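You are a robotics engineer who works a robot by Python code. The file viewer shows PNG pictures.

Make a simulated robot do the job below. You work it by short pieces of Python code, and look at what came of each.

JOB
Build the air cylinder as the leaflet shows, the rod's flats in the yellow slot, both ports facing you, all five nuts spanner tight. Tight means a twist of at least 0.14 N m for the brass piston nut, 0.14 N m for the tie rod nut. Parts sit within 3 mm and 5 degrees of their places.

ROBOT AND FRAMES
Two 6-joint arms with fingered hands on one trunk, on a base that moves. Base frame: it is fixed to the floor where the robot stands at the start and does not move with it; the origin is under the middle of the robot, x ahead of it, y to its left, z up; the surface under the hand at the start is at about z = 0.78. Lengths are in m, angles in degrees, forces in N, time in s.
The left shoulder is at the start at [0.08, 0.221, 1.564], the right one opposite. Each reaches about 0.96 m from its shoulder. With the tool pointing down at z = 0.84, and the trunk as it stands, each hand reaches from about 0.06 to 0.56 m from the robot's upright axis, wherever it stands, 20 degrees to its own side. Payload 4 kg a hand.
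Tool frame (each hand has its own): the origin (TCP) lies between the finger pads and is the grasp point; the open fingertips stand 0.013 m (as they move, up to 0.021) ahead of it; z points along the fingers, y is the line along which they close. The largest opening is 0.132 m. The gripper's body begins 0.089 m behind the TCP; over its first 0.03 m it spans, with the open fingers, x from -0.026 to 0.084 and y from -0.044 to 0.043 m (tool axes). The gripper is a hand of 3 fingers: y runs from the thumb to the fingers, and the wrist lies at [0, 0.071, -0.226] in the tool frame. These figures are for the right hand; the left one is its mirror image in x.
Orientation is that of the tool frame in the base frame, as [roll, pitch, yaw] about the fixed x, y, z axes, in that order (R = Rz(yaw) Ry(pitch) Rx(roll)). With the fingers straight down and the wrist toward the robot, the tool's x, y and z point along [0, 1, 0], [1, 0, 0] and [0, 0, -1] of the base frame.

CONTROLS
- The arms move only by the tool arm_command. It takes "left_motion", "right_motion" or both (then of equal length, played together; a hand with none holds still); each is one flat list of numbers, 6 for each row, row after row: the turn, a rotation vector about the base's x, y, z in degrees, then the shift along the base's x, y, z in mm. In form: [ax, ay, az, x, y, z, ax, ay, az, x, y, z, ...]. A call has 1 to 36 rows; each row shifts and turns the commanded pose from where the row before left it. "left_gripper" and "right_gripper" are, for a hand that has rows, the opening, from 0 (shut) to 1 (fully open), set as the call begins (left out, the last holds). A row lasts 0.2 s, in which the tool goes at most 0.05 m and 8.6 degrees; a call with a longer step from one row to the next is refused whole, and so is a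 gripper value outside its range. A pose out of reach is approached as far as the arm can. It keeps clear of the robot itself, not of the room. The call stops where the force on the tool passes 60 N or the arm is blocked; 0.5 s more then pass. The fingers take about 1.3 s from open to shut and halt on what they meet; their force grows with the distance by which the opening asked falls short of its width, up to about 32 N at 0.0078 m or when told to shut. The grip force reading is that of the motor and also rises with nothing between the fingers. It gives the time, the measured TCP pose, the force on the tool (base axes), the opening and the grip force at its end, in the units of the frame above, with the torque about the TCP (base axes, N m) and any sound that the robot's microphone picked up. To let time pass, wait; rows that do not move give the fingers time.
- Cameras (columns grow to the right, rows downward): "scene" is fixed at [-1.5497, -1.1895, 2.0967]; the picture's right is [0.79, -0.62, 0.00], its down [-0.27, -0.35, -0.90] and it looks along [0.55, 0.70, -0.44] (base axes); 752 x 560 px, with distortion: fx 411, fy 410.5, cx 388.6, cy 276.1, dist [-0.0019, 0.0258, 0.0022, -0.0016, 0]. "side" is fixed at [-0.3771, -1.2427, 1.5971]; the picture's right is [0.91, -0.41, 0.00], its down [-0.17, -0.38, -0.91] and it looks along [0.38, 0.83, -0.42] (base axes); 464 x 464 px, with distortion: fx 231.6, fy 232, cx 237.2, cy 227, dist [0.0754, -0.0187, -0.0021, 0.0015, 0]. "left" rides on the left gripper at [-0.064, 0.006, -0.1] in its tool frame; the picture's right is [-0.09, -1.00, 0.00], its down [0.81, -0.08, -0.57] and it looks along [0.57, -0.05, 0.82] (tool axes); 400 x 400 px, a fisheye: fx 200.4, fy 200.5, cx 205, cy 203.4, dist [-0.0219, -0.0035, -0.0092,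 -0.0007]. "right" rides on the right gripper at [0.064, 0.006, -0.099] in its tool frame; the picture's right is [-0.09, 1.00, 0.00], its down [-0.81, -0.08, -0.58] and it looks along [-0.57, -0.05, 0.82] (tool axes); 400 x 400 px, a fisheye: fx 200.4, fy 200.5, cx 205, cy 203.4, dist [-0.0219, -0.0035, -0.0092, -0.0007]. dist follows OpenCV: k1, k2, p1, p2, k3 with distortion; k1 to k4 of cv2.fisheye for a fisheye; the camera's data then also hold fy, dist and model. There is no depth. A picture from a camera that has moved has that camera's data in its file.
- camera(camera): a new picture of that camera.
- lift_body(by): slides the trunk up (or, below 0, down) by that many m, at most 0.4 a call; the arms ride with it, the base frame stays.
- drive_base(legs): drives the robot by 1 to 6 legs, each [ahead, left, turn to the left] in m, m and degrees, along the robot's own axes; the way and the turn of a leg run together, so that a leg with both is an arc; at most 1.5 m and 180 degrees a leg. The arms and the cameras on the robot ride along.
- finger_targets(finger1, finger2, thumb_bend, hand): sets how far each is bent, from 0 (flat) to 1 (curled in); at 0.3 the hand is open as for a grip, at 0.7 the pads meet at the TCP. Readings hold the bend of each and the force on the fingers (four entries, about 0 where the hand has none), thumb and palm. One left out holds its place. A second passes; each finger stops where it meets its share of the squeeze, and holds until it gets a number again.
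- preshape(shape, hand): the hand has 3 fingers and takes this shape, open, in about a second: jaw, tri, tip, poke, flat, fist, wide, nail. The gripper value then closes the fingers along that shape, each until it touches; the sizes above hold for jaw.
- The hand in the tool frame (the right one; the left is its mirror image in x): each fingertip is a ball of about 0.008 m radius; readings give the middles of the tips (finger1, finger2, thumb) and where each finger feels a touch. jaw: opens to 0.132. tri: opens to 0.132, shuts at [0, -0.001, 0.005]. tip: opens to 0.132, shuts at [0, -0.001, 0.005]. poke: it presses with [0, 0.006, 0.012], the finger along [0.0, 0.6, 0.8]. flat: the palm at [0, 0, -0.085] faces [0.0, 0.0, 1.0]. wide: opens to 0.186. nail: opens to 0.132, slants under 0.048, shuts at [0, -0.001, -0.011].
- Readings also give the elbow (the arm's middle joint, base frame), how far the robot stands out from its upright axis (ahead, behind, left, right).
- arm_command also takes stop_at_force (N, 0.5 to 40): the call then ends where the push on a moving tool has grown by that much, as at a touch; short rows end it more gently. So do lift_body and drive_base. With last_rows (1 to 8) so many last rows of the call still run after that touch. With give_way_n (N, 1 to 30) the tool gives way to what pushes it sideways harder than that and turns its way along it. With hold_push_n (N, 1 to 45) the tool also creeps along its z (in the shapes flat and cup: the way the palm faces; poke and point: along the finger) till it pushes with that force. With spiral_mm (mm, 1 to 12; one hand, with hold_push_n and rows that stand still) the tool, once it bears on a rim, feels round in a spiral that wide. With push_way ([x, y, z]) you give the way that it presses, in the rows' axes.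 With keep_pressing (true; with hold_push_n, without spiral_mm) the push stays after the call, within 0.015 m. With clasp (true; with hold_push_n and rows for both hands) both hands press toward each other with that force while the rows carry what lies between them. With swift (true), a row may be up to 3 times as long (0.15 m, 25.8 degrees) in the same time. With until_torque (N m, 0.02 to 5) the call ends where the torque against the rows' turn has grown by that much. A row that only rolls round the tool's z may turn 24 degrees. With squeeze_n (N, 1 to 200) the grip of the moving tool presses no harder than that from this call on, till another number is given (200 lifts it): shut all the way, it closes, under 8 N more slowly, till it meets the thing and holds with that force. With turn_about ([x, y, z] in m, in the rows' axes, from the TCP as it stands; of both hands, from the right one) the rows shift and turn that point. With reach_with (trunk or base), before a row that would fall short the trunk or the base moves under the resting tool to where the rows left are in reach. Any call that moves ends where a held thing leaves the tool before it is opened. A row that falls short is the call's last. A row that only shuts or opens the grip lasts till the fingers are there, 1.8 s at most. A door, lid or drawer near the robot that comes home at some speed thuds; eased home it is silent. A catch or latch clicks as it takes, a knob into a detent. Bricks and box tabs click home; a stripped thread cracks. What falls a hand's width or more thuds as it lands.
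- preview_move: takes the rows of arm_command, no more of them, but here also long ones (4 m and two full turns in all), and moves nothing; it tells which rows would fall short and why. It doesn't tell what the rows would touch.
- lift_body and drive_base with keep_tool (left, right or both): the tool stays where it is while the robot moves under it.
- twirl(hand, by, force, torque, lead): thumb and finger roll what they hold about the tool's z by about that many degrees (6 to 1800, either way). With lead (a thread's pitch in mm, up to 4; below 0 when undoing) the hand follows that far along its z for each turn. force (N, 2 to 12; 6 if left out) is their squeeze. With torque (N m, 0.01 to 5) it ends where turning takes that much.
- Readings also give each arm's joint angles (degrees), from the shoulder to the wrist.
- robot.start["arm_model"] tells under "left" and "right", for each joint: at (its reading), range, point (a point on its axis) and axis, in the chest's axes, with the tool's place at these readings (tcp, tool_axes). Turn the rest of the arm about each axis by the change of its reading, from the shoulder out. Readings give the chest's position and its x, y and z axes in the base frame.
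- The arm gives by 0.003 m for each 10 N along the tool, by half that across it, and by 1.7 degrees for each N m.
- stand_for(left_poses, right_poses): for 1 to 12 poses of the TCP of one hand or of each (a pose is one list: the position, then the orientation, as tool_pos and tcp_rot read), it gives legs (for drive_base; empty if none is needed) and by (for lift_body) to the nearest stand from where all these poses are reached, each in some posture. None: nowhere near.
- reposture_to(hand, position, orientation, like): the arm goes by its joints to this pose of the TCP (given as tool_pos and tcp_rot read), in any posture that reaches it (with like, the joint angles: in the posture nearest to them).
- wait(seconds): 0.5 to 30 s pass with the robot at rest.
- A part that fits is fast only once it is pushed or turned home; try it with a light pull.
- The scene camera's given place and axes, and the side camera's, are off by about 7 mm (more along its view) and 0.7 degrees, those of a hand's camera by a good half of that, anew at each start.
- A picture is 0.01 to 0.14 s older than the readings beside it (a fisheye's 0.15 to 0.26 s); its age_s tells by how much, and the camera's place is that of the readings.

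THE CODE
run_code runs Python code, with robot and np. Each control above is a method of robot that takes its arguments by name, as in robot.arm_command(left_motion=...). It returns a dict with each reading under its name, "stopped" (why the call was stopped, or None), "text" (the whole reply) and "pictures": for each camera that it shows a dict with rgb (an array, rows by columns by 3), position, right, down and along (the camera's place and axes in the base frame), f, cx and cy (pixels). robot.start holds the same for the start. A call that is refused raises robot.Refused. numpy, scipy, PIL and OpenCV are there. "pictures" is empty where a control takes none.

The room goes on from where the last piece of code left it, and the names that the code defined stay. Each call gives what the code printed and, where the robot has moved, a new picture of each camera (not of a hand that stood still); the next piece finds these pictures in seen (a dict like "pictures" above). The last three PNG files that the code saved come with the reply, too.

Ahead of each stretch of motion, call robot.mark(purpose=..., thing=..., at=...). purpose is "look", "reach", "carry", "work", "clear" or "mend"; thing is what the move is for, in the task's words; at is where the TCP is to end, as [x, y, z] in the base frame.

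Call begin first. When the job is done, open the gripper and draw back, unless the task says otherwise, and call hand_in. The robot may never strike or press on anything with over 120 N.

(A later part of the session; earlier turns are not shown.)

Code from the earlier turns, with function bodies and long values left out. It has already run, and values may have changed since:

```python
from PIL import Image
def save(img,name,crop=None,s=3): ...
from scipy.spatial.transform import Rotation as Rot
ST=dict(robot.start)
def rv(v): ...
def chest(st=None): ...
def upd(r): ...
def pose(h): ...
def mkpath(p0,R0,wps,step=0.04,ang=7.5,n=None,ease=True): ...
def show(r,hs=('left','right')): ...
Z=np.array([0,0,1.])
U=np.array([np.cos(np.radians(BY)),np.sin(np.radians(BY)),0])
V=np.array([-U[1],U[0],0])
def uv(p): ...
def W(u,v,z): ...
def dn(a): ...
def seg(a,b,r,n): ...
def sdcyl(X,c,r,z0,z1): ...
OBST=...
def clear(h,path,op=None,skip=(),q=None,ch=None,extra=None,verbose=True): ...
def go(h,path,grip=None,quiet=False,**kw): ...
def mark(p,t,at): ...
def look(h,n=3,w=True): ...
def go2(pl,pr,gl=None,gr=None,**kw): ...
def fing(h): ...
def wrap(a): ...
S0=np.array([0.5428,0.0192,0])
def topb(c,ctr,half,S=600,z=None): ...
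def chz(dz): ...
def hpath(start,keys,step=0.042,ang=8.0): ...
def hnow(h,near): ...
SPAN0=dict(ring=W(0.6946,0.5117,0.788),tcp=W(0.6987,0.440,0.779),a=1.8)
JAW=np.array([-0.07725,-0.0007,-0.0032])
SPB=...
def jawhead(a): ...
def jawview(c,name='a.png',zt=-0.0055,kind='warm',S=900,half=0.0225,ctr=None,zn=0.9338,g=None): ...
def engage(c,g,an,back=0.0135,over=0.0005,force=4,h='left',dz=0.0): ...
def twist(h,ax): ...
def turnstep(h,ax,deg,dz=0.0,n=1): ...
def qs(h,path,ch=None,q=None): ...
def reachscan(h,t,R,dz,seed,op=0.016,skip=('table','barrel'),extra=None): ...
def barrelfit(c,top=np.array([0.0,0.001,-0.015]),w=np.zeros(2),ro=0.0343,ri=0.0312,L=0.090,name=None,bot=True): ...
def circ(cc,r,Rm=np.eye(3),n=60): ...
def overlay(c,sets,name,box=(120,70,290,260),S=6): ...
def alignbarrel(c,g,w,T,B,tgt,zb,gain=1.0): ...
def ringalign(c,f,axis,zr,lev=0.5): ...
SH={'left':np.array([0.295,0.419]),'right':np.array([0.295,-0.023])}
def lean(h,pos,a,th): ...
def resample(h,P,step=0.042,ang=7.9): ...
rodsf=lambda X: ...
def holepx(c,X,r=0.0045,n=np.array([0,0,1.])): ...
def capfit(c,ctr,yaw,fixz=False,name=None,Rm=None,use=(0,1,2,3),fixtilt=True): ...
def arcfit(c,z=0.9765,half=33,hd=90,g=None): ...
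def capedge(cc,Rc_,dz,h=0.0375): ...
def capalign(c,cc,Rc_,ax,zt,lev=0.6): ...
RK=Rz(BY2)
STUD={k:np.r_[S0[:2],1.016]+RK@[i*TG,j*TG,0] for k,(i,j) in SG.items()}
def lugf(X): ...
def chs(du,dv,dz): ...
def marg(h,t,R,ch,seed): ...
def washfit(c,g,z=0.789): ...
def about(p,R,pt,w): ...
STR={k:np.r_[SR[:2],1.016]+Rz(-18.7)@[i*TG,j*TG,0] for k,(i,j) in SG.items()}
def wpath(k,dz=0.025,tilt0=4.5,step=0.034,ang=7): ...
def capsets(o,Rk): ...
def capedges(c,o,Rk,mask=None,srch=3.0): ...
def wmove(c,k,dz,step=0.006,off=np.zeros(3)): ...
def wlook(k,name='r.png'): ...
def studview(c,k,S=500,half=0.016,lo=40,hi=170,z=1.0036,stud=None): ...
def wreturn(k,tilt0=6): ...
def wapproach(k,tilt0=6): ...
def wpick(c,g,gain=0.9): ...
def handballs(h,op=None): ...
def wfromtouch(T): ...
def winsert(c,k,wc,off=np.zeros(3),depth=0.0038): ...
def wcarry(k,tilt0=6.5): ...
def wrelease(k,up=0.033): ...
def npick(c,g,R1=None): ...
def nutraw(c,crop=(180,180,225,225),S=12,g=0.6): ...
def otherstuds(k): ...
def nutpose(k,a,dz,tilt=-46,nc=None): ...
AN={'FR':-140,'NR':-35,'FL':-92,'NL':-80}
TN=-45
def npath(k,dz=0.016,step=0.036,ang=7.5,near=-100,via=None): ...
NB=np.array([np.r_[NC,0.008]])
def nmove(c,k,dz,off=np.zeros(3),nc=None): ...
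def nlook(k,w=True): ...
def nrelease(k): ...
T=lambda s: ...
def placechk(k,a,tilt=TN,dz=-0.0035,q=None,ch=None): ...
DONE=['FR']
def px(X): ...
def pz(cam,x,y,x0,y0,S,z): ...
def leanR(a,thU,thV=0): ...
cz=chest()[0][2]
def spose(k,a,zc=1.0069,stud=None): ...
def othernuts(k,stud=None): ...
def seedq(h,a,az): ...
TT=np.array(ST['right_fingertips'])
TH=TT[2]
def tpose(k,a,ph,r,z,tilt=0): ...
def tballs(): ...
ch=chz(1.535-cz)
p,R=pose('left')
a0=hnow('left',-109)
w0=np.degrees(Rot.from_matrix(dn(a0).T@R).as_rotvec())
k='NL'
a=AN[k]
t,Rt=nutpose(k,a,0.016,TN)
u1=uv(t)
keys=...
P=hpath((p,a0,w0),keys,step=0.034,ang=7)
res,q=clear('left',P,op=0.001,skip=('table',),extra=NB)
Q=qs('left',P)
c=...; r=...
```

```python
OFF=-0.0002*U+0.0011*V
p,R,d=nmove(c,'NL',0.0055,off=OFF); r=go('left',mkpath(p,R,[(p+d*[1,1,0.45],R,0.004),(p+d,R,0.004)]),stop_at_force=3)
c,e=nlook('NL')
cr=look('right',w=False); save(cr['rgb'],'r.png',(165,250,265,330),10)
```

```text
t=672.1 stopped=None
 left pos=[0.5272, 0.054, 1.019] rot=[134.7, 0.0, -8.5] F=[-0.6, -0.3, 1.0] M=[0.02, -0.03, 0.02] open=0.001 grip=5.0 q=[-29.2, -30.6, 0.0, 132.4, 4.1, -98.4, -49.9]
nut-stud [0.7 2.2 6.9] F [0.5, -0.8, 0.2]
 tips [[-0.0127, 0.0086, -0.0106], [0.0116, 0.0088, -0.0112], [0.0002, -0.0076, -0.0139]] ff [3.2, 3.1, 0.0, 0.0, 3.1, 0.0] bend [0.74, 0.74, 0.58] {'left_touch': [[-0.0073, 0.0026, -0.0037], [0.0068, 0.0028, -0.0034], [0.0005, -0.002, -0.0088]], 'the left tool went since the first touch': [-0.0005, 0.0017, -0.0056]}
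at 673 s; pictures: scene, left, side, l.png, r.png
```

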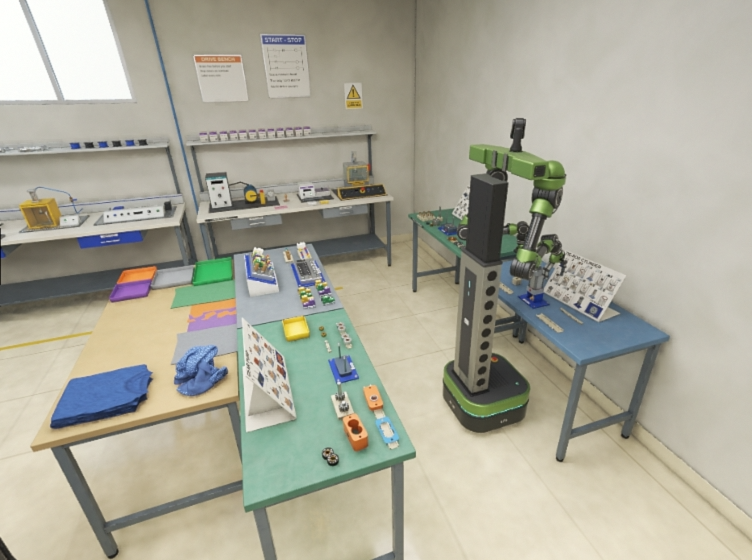

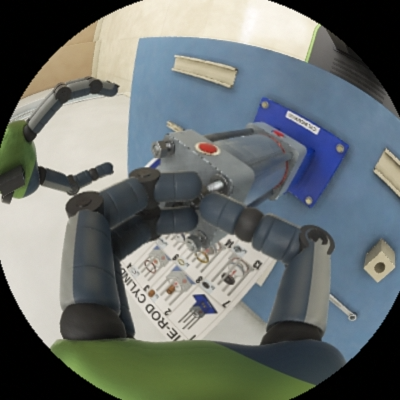

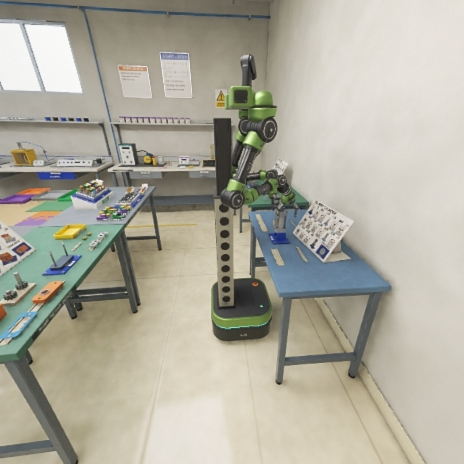

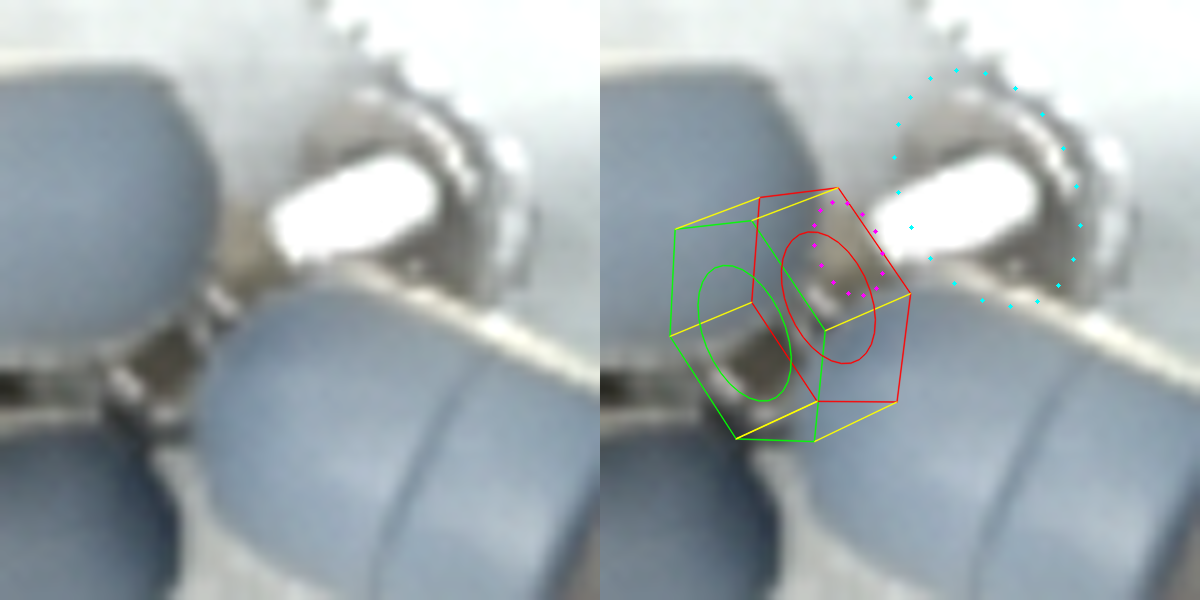

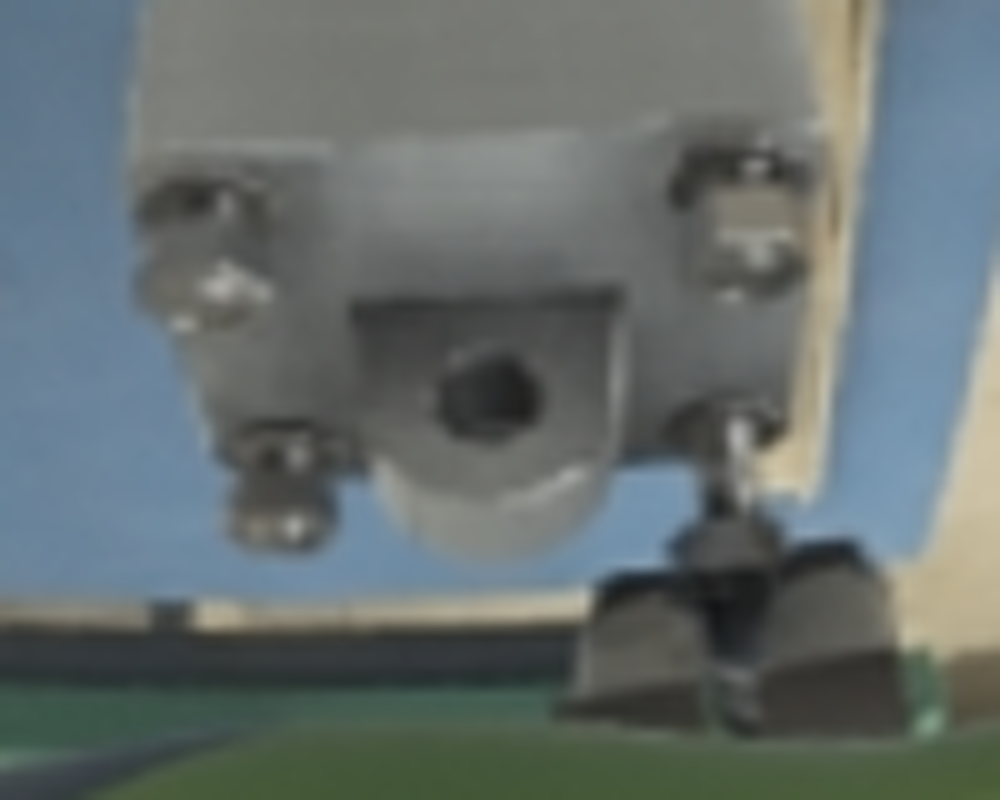

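```python
p,R,d=nmove(c,'NL',-0.004,off=0.0005*U+0.0015*V); r=go('left',mkpath(p,R,[(p+d*[1,1,0.15],R,0.002),(p+d,R,0.0015)]),stop_at_force=3)
c,e=nlook('NL'); print(ST['left_mean force'])
cr=look('right',w=False); save(cr['rgb'],'r.png',(165,250,265,330),10)
```

```text
t=674.8 stopped=stopped in row 8 (left hand): the force on the tool changed by as much as was asked; the commanded pose now lies on the row's line, as far along as the tool got
 left pos=[0.5247, 0.0552, 1.0087] rot=[134.8, 0.0, -8.5] F=[-0.3, 1.0, 0.4] M=[-0.01, 0.01, 0.0] open=0.0008 grip=4.6 q=[-29.4, -30.8, 0.0, 130.9, 4.1, -96.8, -49.8]
['clock: 674.8', "left joints allow a turn about the tool's z of: [90.0, -40.0]", "stopped in row 8 (left hand): the force on the tool changed by as much as was asked; the commanded pose now lies on the row's line, as far along as the tool got"]
nut-stud [-0.7  1.2 -3.3] F [-0.4, -0.1, 1.4]
 tips [[-0.0118, 0.0092, -0.0104], [0.0116, 0.0088, -0.0112], [0.0, -0.0072, -0.0141]] ff [4.3, 3.3, 0.1, 0.1, 4.3, 0.0] bend [0.74, 0.74, 0.59] {'left_touch': [[-0.0063, 0.0031, -0.0032], [0.0076, 0.0028, -0.0029], [-0.0001, -0.0014, -0.0087]], 'the left tool went since the first touch': [-0.0005, 0.0017, -0.0056]}
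[-0.52, 0.38, 0.98]
at 675 s; pictures: scene, left, side, l.png, r.png
```

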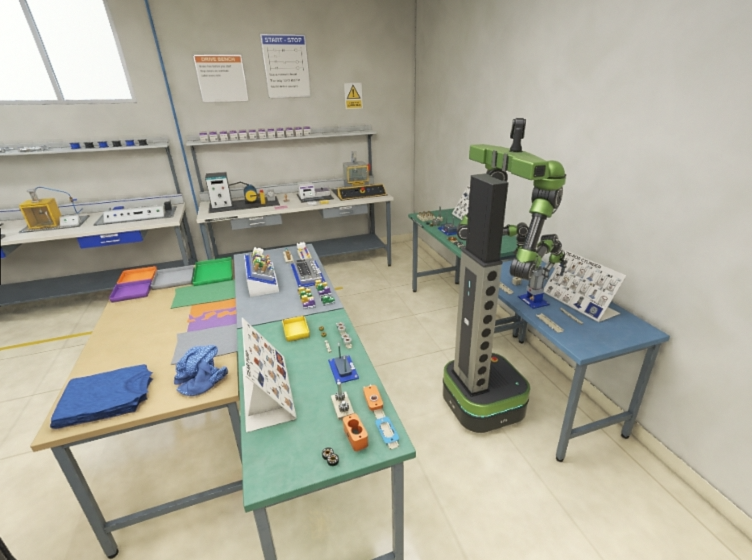

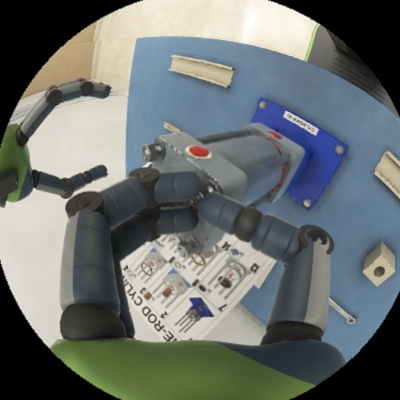

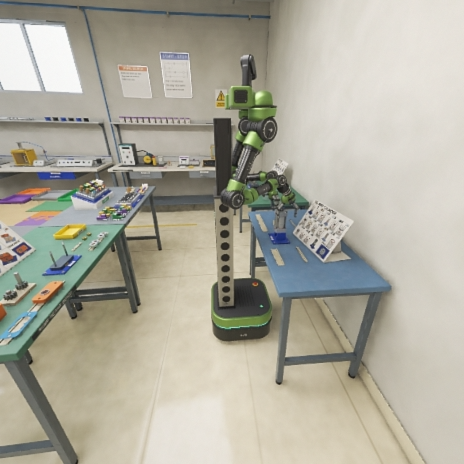

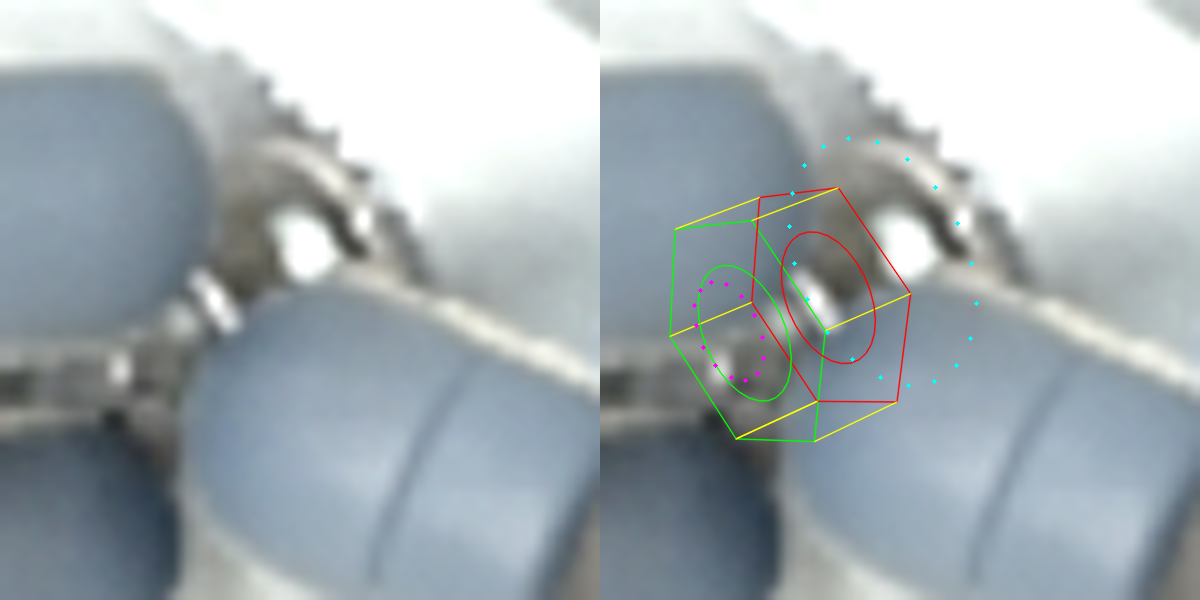

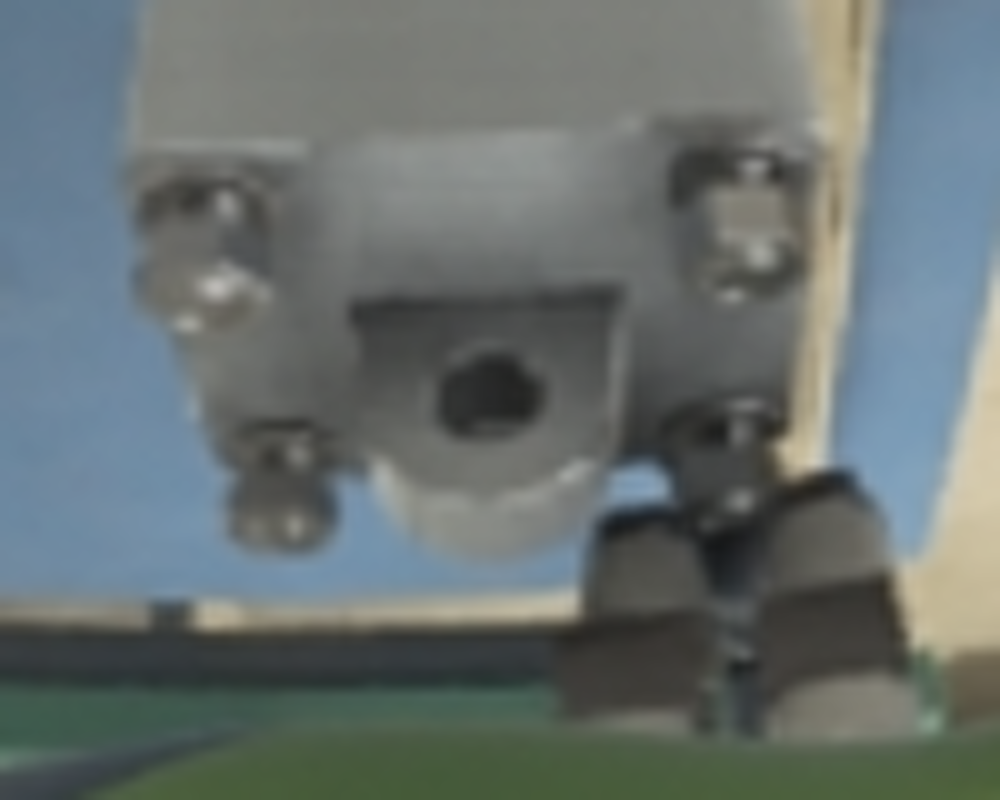

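```python
c,cr=nrelease('NL'); DONE.append('NL'); save(cr['rgb'],'r.png',(165,250,265,330),10); save(c['rgb'],'l.png',(130,100,300,270),6)
```

```text
t=677.4 stopped=None
 left pos=[0.5274, 0.0633, 1.0433] rot=[134.8, 0.0, -8.5] F=[0.2, 0.6, 0.8] M=[0.03, -0.02, -0.01] open=0.0121 grip=0.0 q=[-27.1, -30.9, 0.0, 136.7, 4.2, -102.7, -51.7]
 tips [[-0.0127, 0.014, -0.0116], [0.0118, 0.0141, -0.0115], [-0.0005, -0.0157, -0.0115]] ff [0.0, 0.0, 0.1, 0.0, 0.0, 0.0] bend [0.72, 0.72, 0.53] {'left_touch': [[-0.0063, 0.0031, -0.0032], [0.0076, 0.0028, -0.0029], [-0.0001, -0.0014, -0.0087]], 'the left tool went since the first touch': [-0.0005, 0.0017, -0.0056]}
at 678 s; pictures: scene, left, side, r.png, l.png
```

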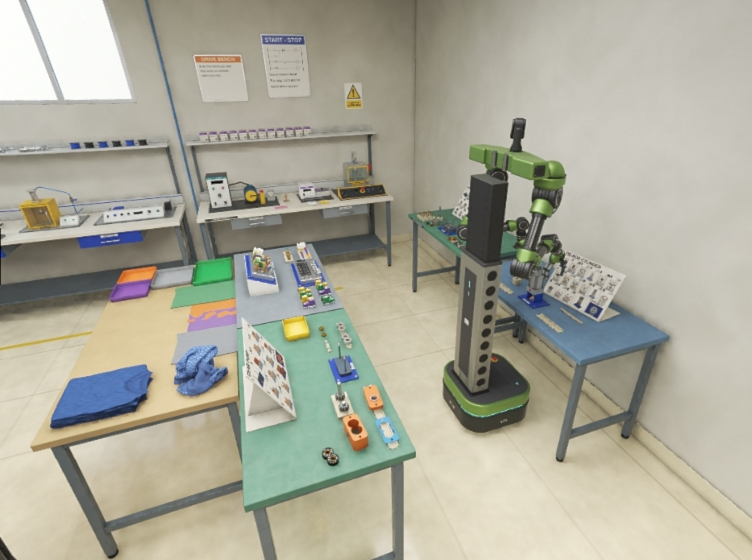

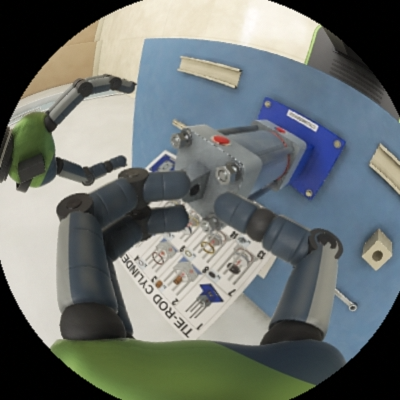

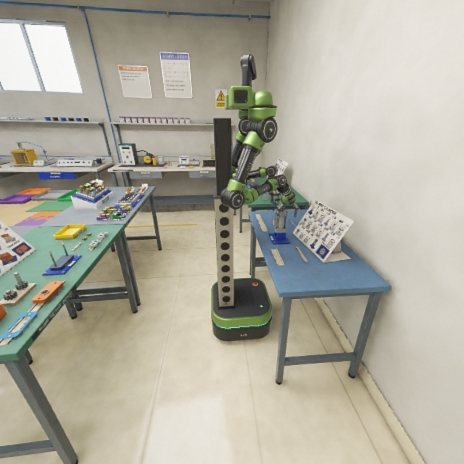

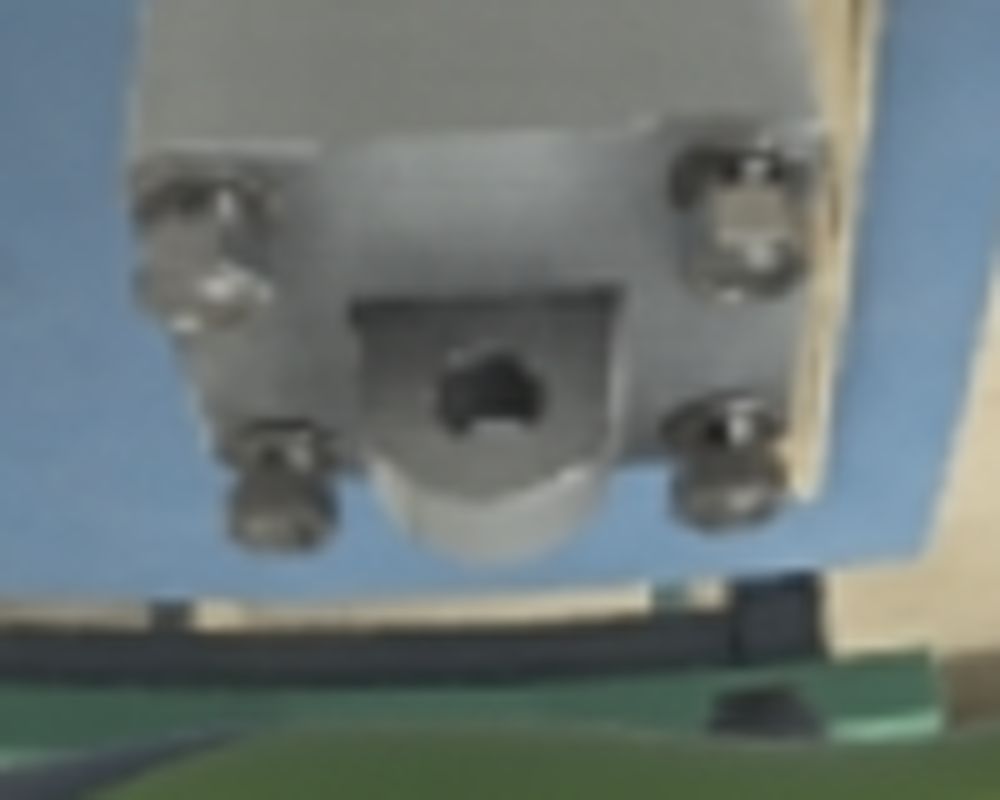

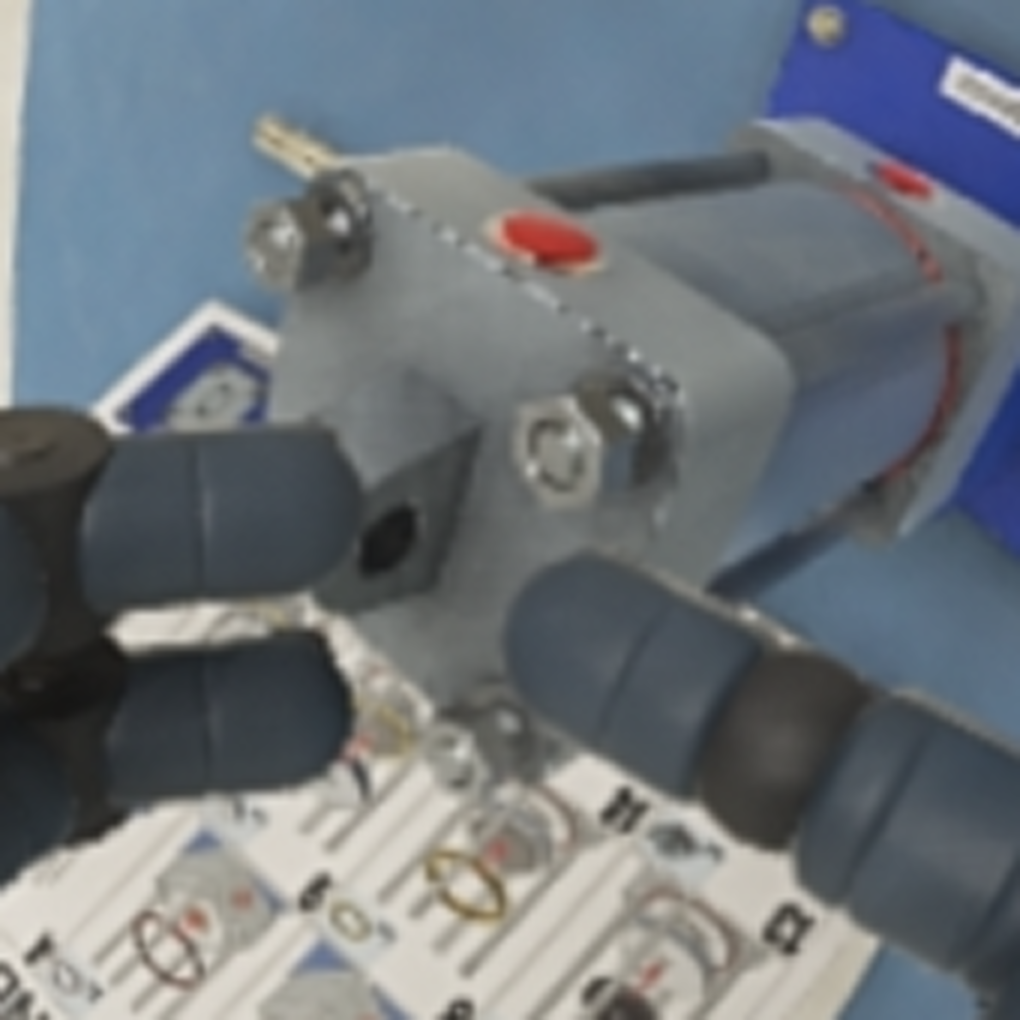

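```python
print({k:np.round(uv(v),4) for k,v in STR.items()})
TT=np.array(ST['right_fingertips']); TH=TT[2]
pl,Rl=pose('left'); a0=hnow('left',-80)
PL=hpath((pl,a0,T(1)),[(W(0.50,0.29,1.047),-80,T(1)),(W(0.55,0.385,1.005),-78,T(0.95))],step=0.03)
pr,Rr=pose('right'); t1,R1=tpose('FR',180,60,0.0195,1.022); t0,_=tpose('FR',180,-10,0.028,1.034)
PR=hpath((pr,180),[(t0,180),(t1+0.004*Z+0.002*U,180),(t1,180)],step=0.025)
clear('left',PL,op=0.012,skip=('right hand',)); clear('right',PR,skip=('right hand',))
B=tballs()
print([ (round(float((np.min([sdcyl(B[:,:3]@R_.T+p_,STR[j][:2],0.0075,0.99,1.016) for j in STR],axis=0)-B[:,3]).min()),4)) for p_,R_ in PR])
mark('reach','tie rod nut',t1)
r=go2(PL,PR)
def nutsets(st,zs={}):
    S=[]
    for k in st: 
        z=zs.get(k,1.016); S+=[(circ(np.r_[st[k][:2],1.016],0.003,n=10),(255,0,255)),(circ(np.r_[st[k][:2],z],0.007,n=18),(0,255,0)),(circ(np.r_[st[k][:2],1.0036],0.008,n=18),(0,255,255))]
    return S
cr=look('right'); c=look('left',w=False); print(uv(cr['toolb'][0]+cr['toolb'][1]@TH-STR['FR']))
overlay(cr,nutsets(STR)+[(cr['toolb'][0]+cr['toolb'][1]@TH,(255,255,0))],'r.png',(90,150,230,270),8); save(c['rgb'],'l.png',None,3)
```

```text
{'NL': array([0.4802, 0.2222, 1.016 ]), 'NR': array([0.4802, 0.1657, 1.016 ]), 'FL': array([0.5367, 0.2222, 1.016 ]), 'FR': array([0.5367, 0.1658, 1.016 ])}
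left 7 rows; ikerr 0.0 jump 8 margin 8 [  16  -21    0  125    3 -104  -93] {'cage': (0.045, 0), 'lug': (0.054, 0), 'cap': (0.05, 0)}
right 6 rows; ikerr 0.0 jump 6 margin 9 [ -59  -20    0  130  -33  -87 -127] {'cage': (0.008, 5), 'barrel': (0.035, 5), 'lug': (0.014, 5), 'cap': (0.007, 5)}
[0.0653, 0.0445, 0.0264, 0.0163, 0.0155, 0.0048]
t=679.9 stopped=None
 left pos=[0.6449, 0.1873, 1.0059] rot=[137.0, 0.1, -6.8] F=[0.5, -1.4, 0.4] M=[-0.01, 0.03, 0.0] open=0.0121 grip=0.1 q=[15.9, -21.8, 0.0, 125.6, 3.2, -104.0, -93.1]
 right pos=[0.5243, 0.0171, 1.027] rot=[179.9, 0.1, -108.6] F=[0.6, 0.3, 0.1] M=[-0.03, 0.01, 0.02] open=0.0921 grip=0.1 q=[-59.6, -20.4, 0.0, 130.3, -33.6, -87.3, -125.7]
[0.0095 0.0191 0.007 ]
at 680 s; pictures: scene, right, left, side, r.png, l.png
```

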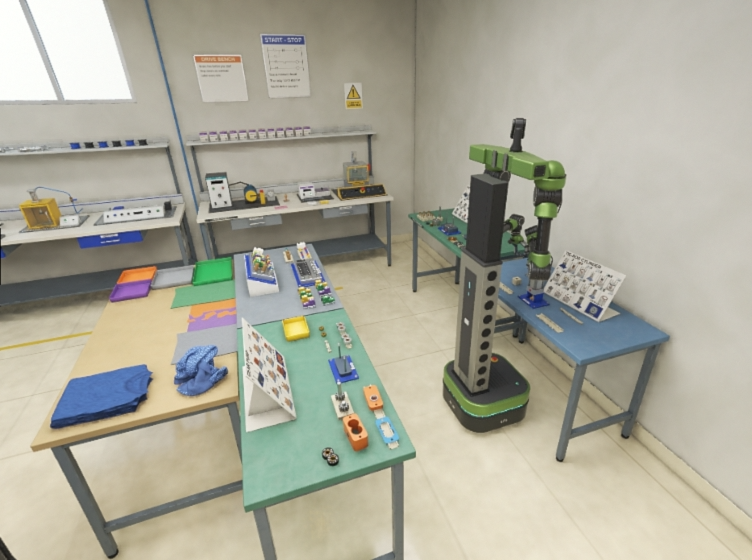

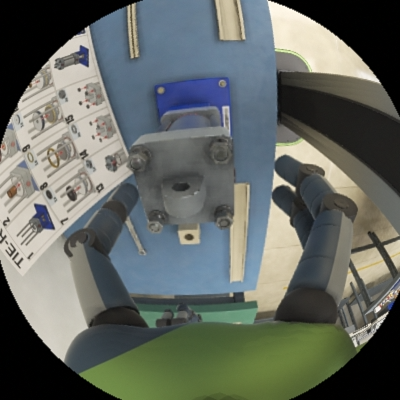

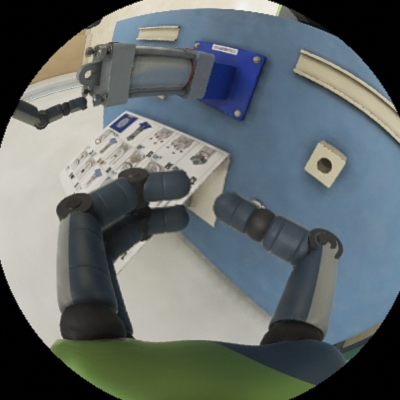

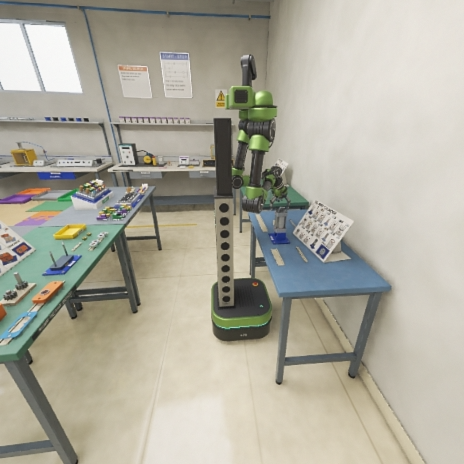

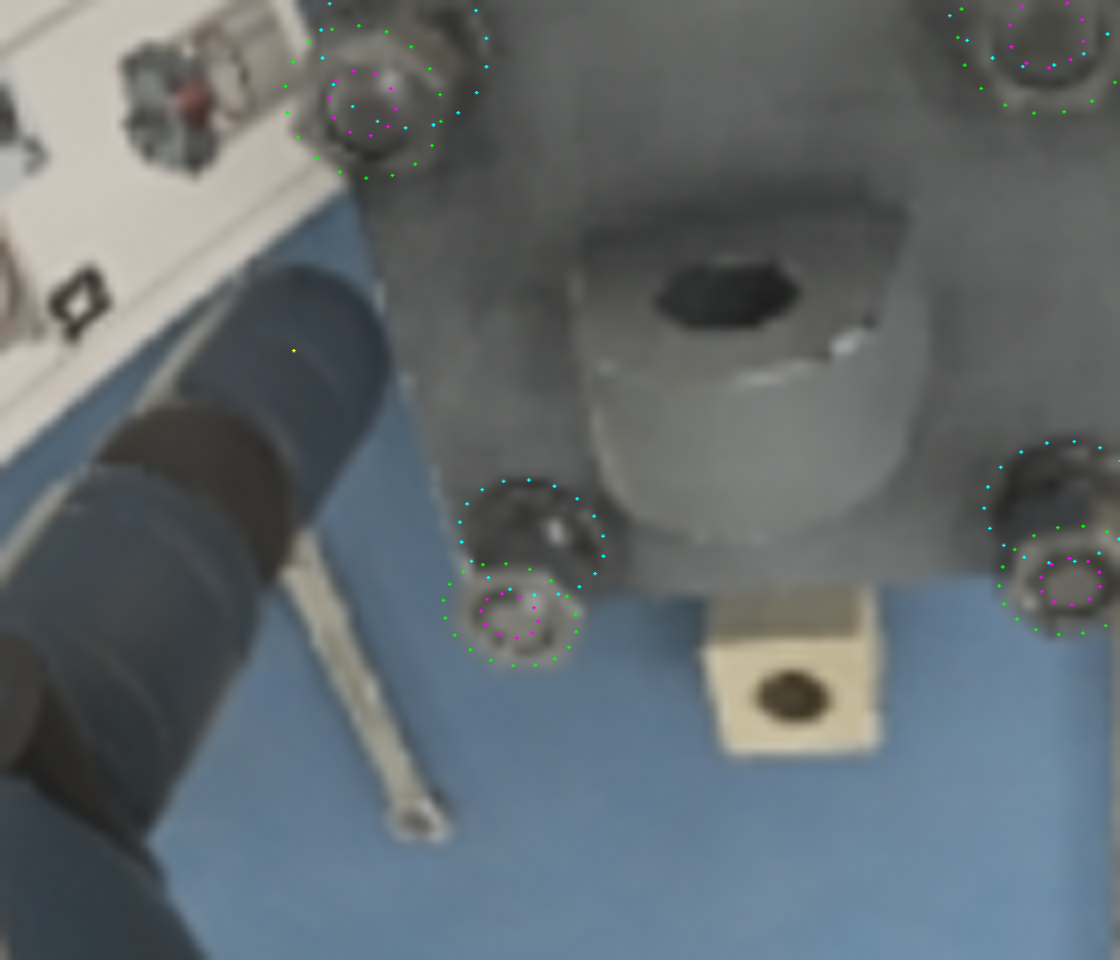

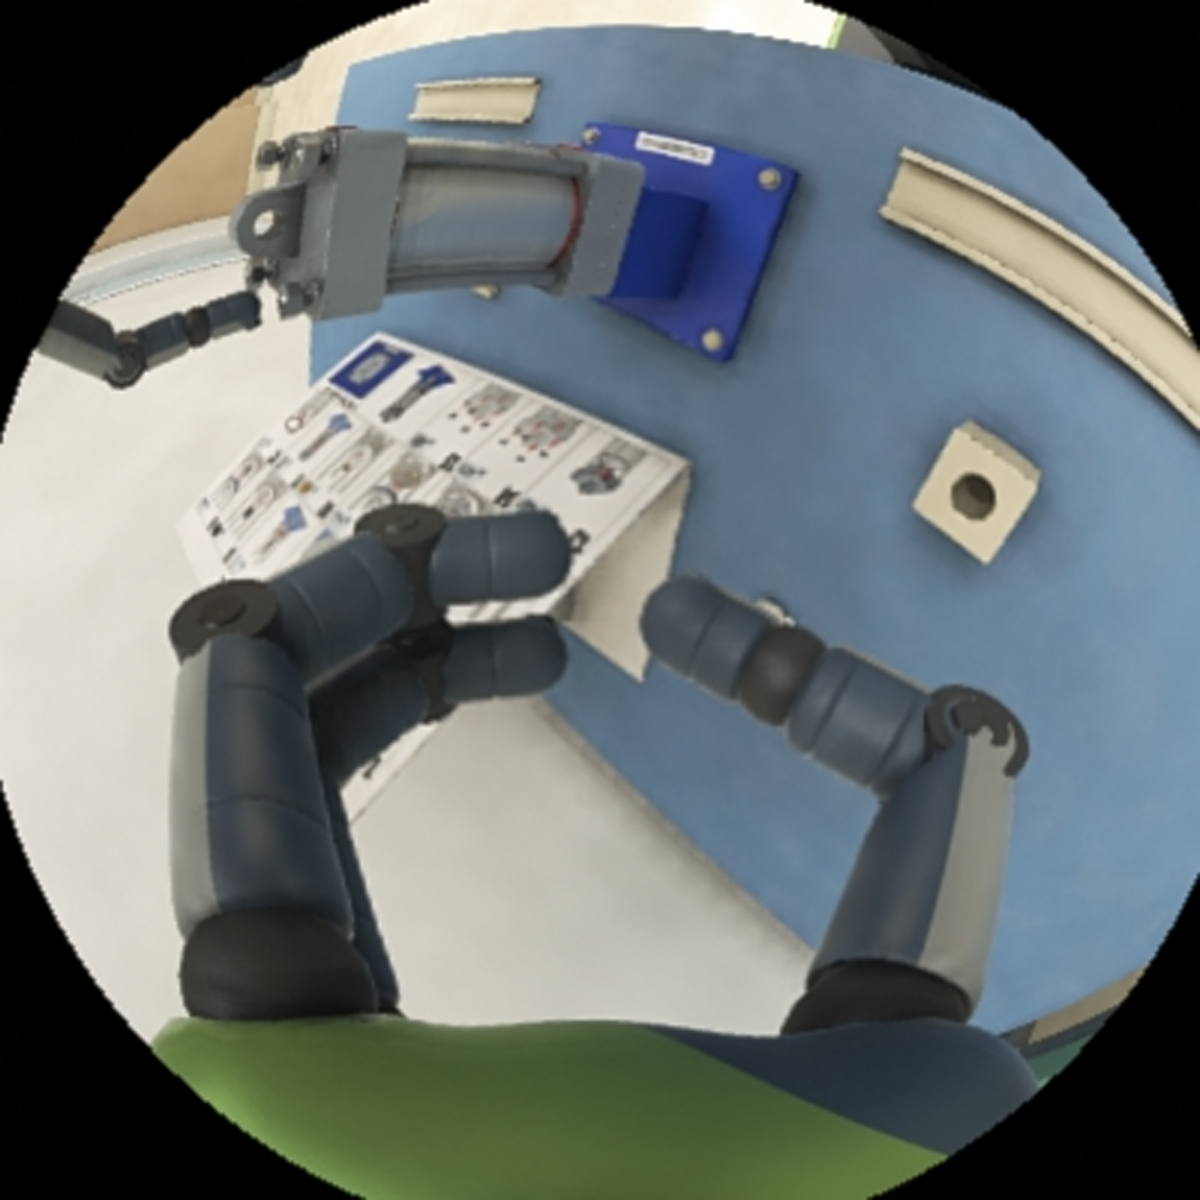

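```python
def thumb(c=None):
    p,R=(pose('right') if c is None else c['toolb']); return p+R@TH
def polar(k,x): d=uv(x-STR[k]); return round(float(np.degrees(np.arctan2(d[1],d[0]))),1),round(float(np.hypot(d[0],d[1])*1000),1),round(float(x[2]),4)
ER=pose('right')[0]-cr['toolb'][0]; print('reading minus blend',uv(ER))
mark('work','tie rod nut',tpose('FR',180,0,0.012,1.0125)[0])
P=[tpose('FR',180,58,0.0185,1.017),tpose('FR',180,56,0.0175,1.0135)]+[tpose('FR',180,55,r_,1.0135) for r_ in (0.016,0.0148,0.0136,0.0124,0.0112)]
r=go('right',P,stop_at_force=2.5); fing('right')
cr=look('right'); c=look('left',w=False); print(polar('FR',thumb()),polar('FR',thumb(cr)),ST['right_mean force'])
save(cr['rgb'],'r.png',(95,130,185,220),10); save(c['rgb'],'l.png',(55,35,135,125),10)
```

```text
reading minus blend [-0.0007 -0.0011 -0.0002]
t=682.3 stopped=None
 right pos=[0.5201, 0.0092, 1.017] rot=[179.9, 0.1, -108.5] F=[0.0, 0.9, -0.7] M=[0.02, 0.0, 0.06] open=0.0925 grip=0.1 q=[-59.1, -22.3, 0.0, 129.8, -33.4, -85.0, -124.9]
 tips [[0.0115, 0.0539, 0.0051], [-0.0122, 0.0535, 0.0047], [0.0004, -0.056, 0.0041]] ff [0.0, 0.0, 0.0, 0.0, 1.2, 0.0] bend [0.42, 0.42, 0.42] {'right_touch': [None, None, [0.0052, -0.0498, 0.0032]]}
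(49.0, 11.9, 1.0123) (55.9, 12.8, 1.0121) [1.22, 0.5, -0.09]
at 683 s; pictures: scene, right, side, r.png, l.png
```

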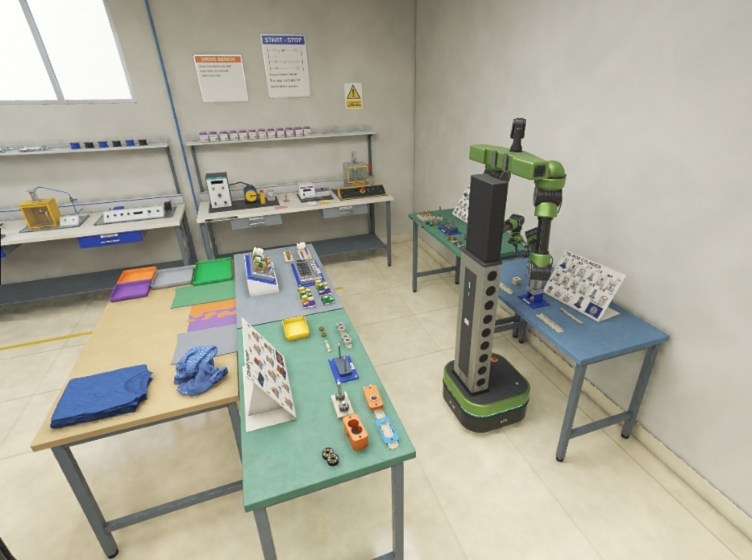

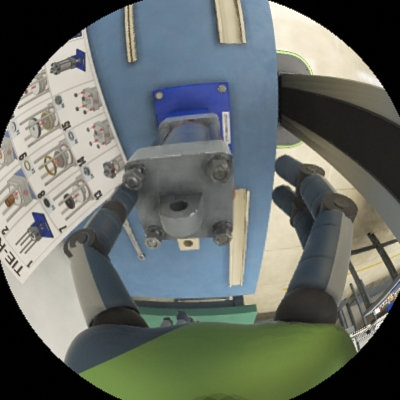

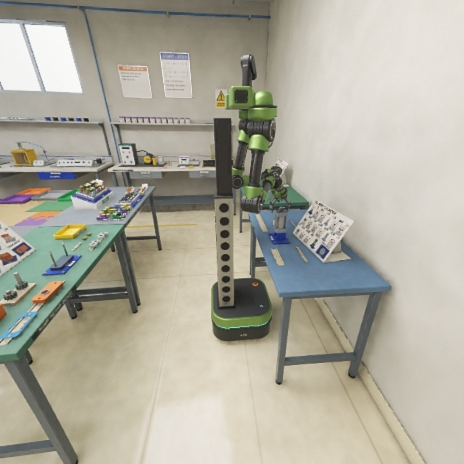

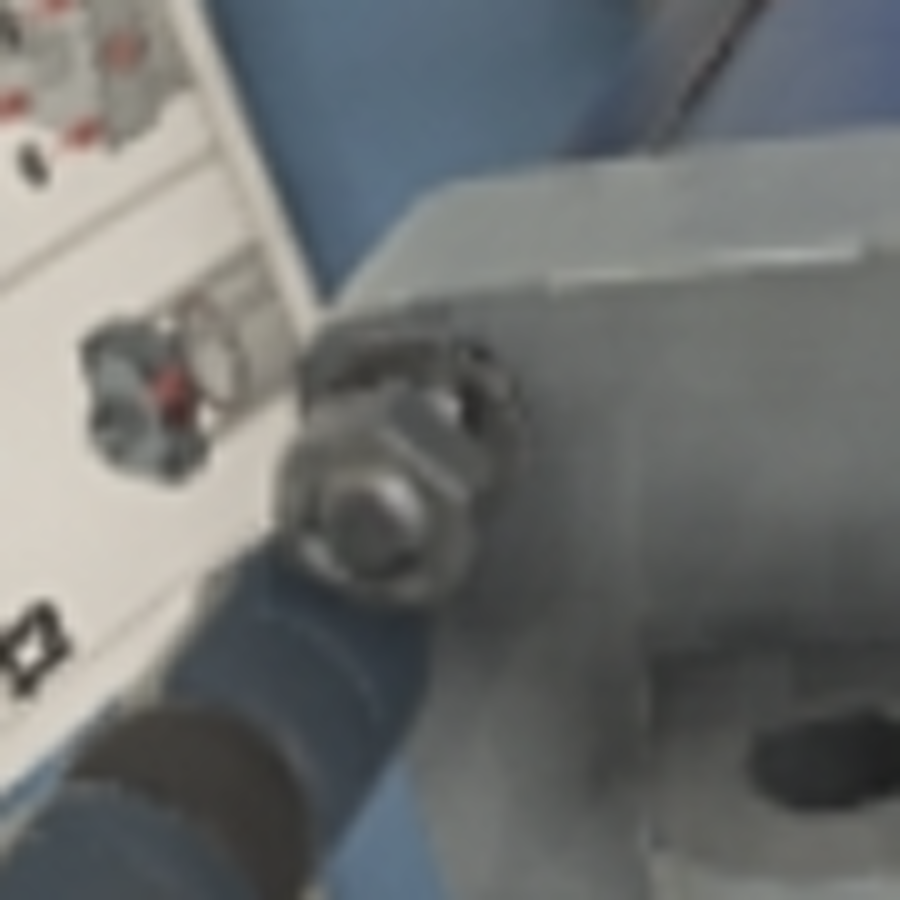

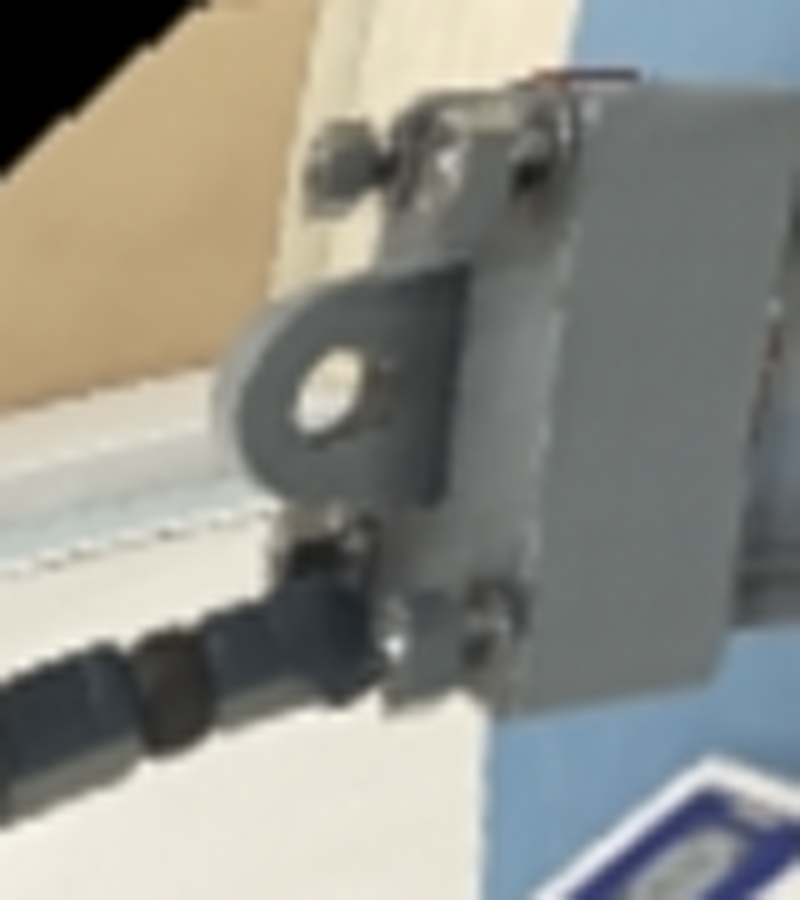

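```python
c0=cr
P=[tpose('FR',180,ph,0.0102,1.0135) for ph in (35,15,-5)]
r=go('right',P); fing('right')
cr=look('right'); print(polar('FR',thumb()),polar('FR',thumb(cr)),ST['right_mean force']); fing('right')
def nview(c,k,z,S=450,half=0.014,st=None,g=0.75):
    im=topb(c,np.r_[(st or STR)[k][:2],z],half,S)[0].astype(float); lo,hi=np.percentile(im,1),np.percentile(im,80)*1.7
    return (np.clip((im-lo)/(hi-lo),0,1)**g*255).astype(np.uint8)
Image.fromarray(np.hstack([nview(c0,'FR',1.016),nview(cr,'FR',1.016)])).save('r.png')
```

```text
t=684.0 stopped=None
 right pos=[0.5197, 0.0005, 1.0182] rot=[-179.8, -0.4, -108.8] F=[3.7, 1.2, 0.4] M=[0.01, -0.05, 0.1] open=0.0931 grip=0.1 q=[-58.0, -23.1, 0.0, 130.5, -33.6, -84.7, -125.8]
 tips [[0.0115, 0.0539, 0.0051], [-0.0122, 0.0535, 0.0047], [0.0, -0.0569, 0.0043]] ff [0.0, 0.0, 0.0, 0.0, 3.8, 0.0] bend [0.42, 0.42, 0.41] {'right_touch': [None, None, [0.0022, -0.0497, 0.0022]]}
(2.3, 10.6, 1.014) (8.8, 10.9, 1.014) [3.79, 1.12, 0.38]
 tips [[0.0115, 0.0539, 0.0051], [-0.0122, 0.0535, 0.0047], [0.0001, -0.0565, 0.0042]] ff [0.0, 0.0, 0.1, 0.0, 4.8, 0.1] bend [0.42, 0.42, 0.41] {'right_touch': [None, None, [0.0017, -0.0496, 0.0023]]}
at 685 s; pictures: scene, right, side, r.png
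```

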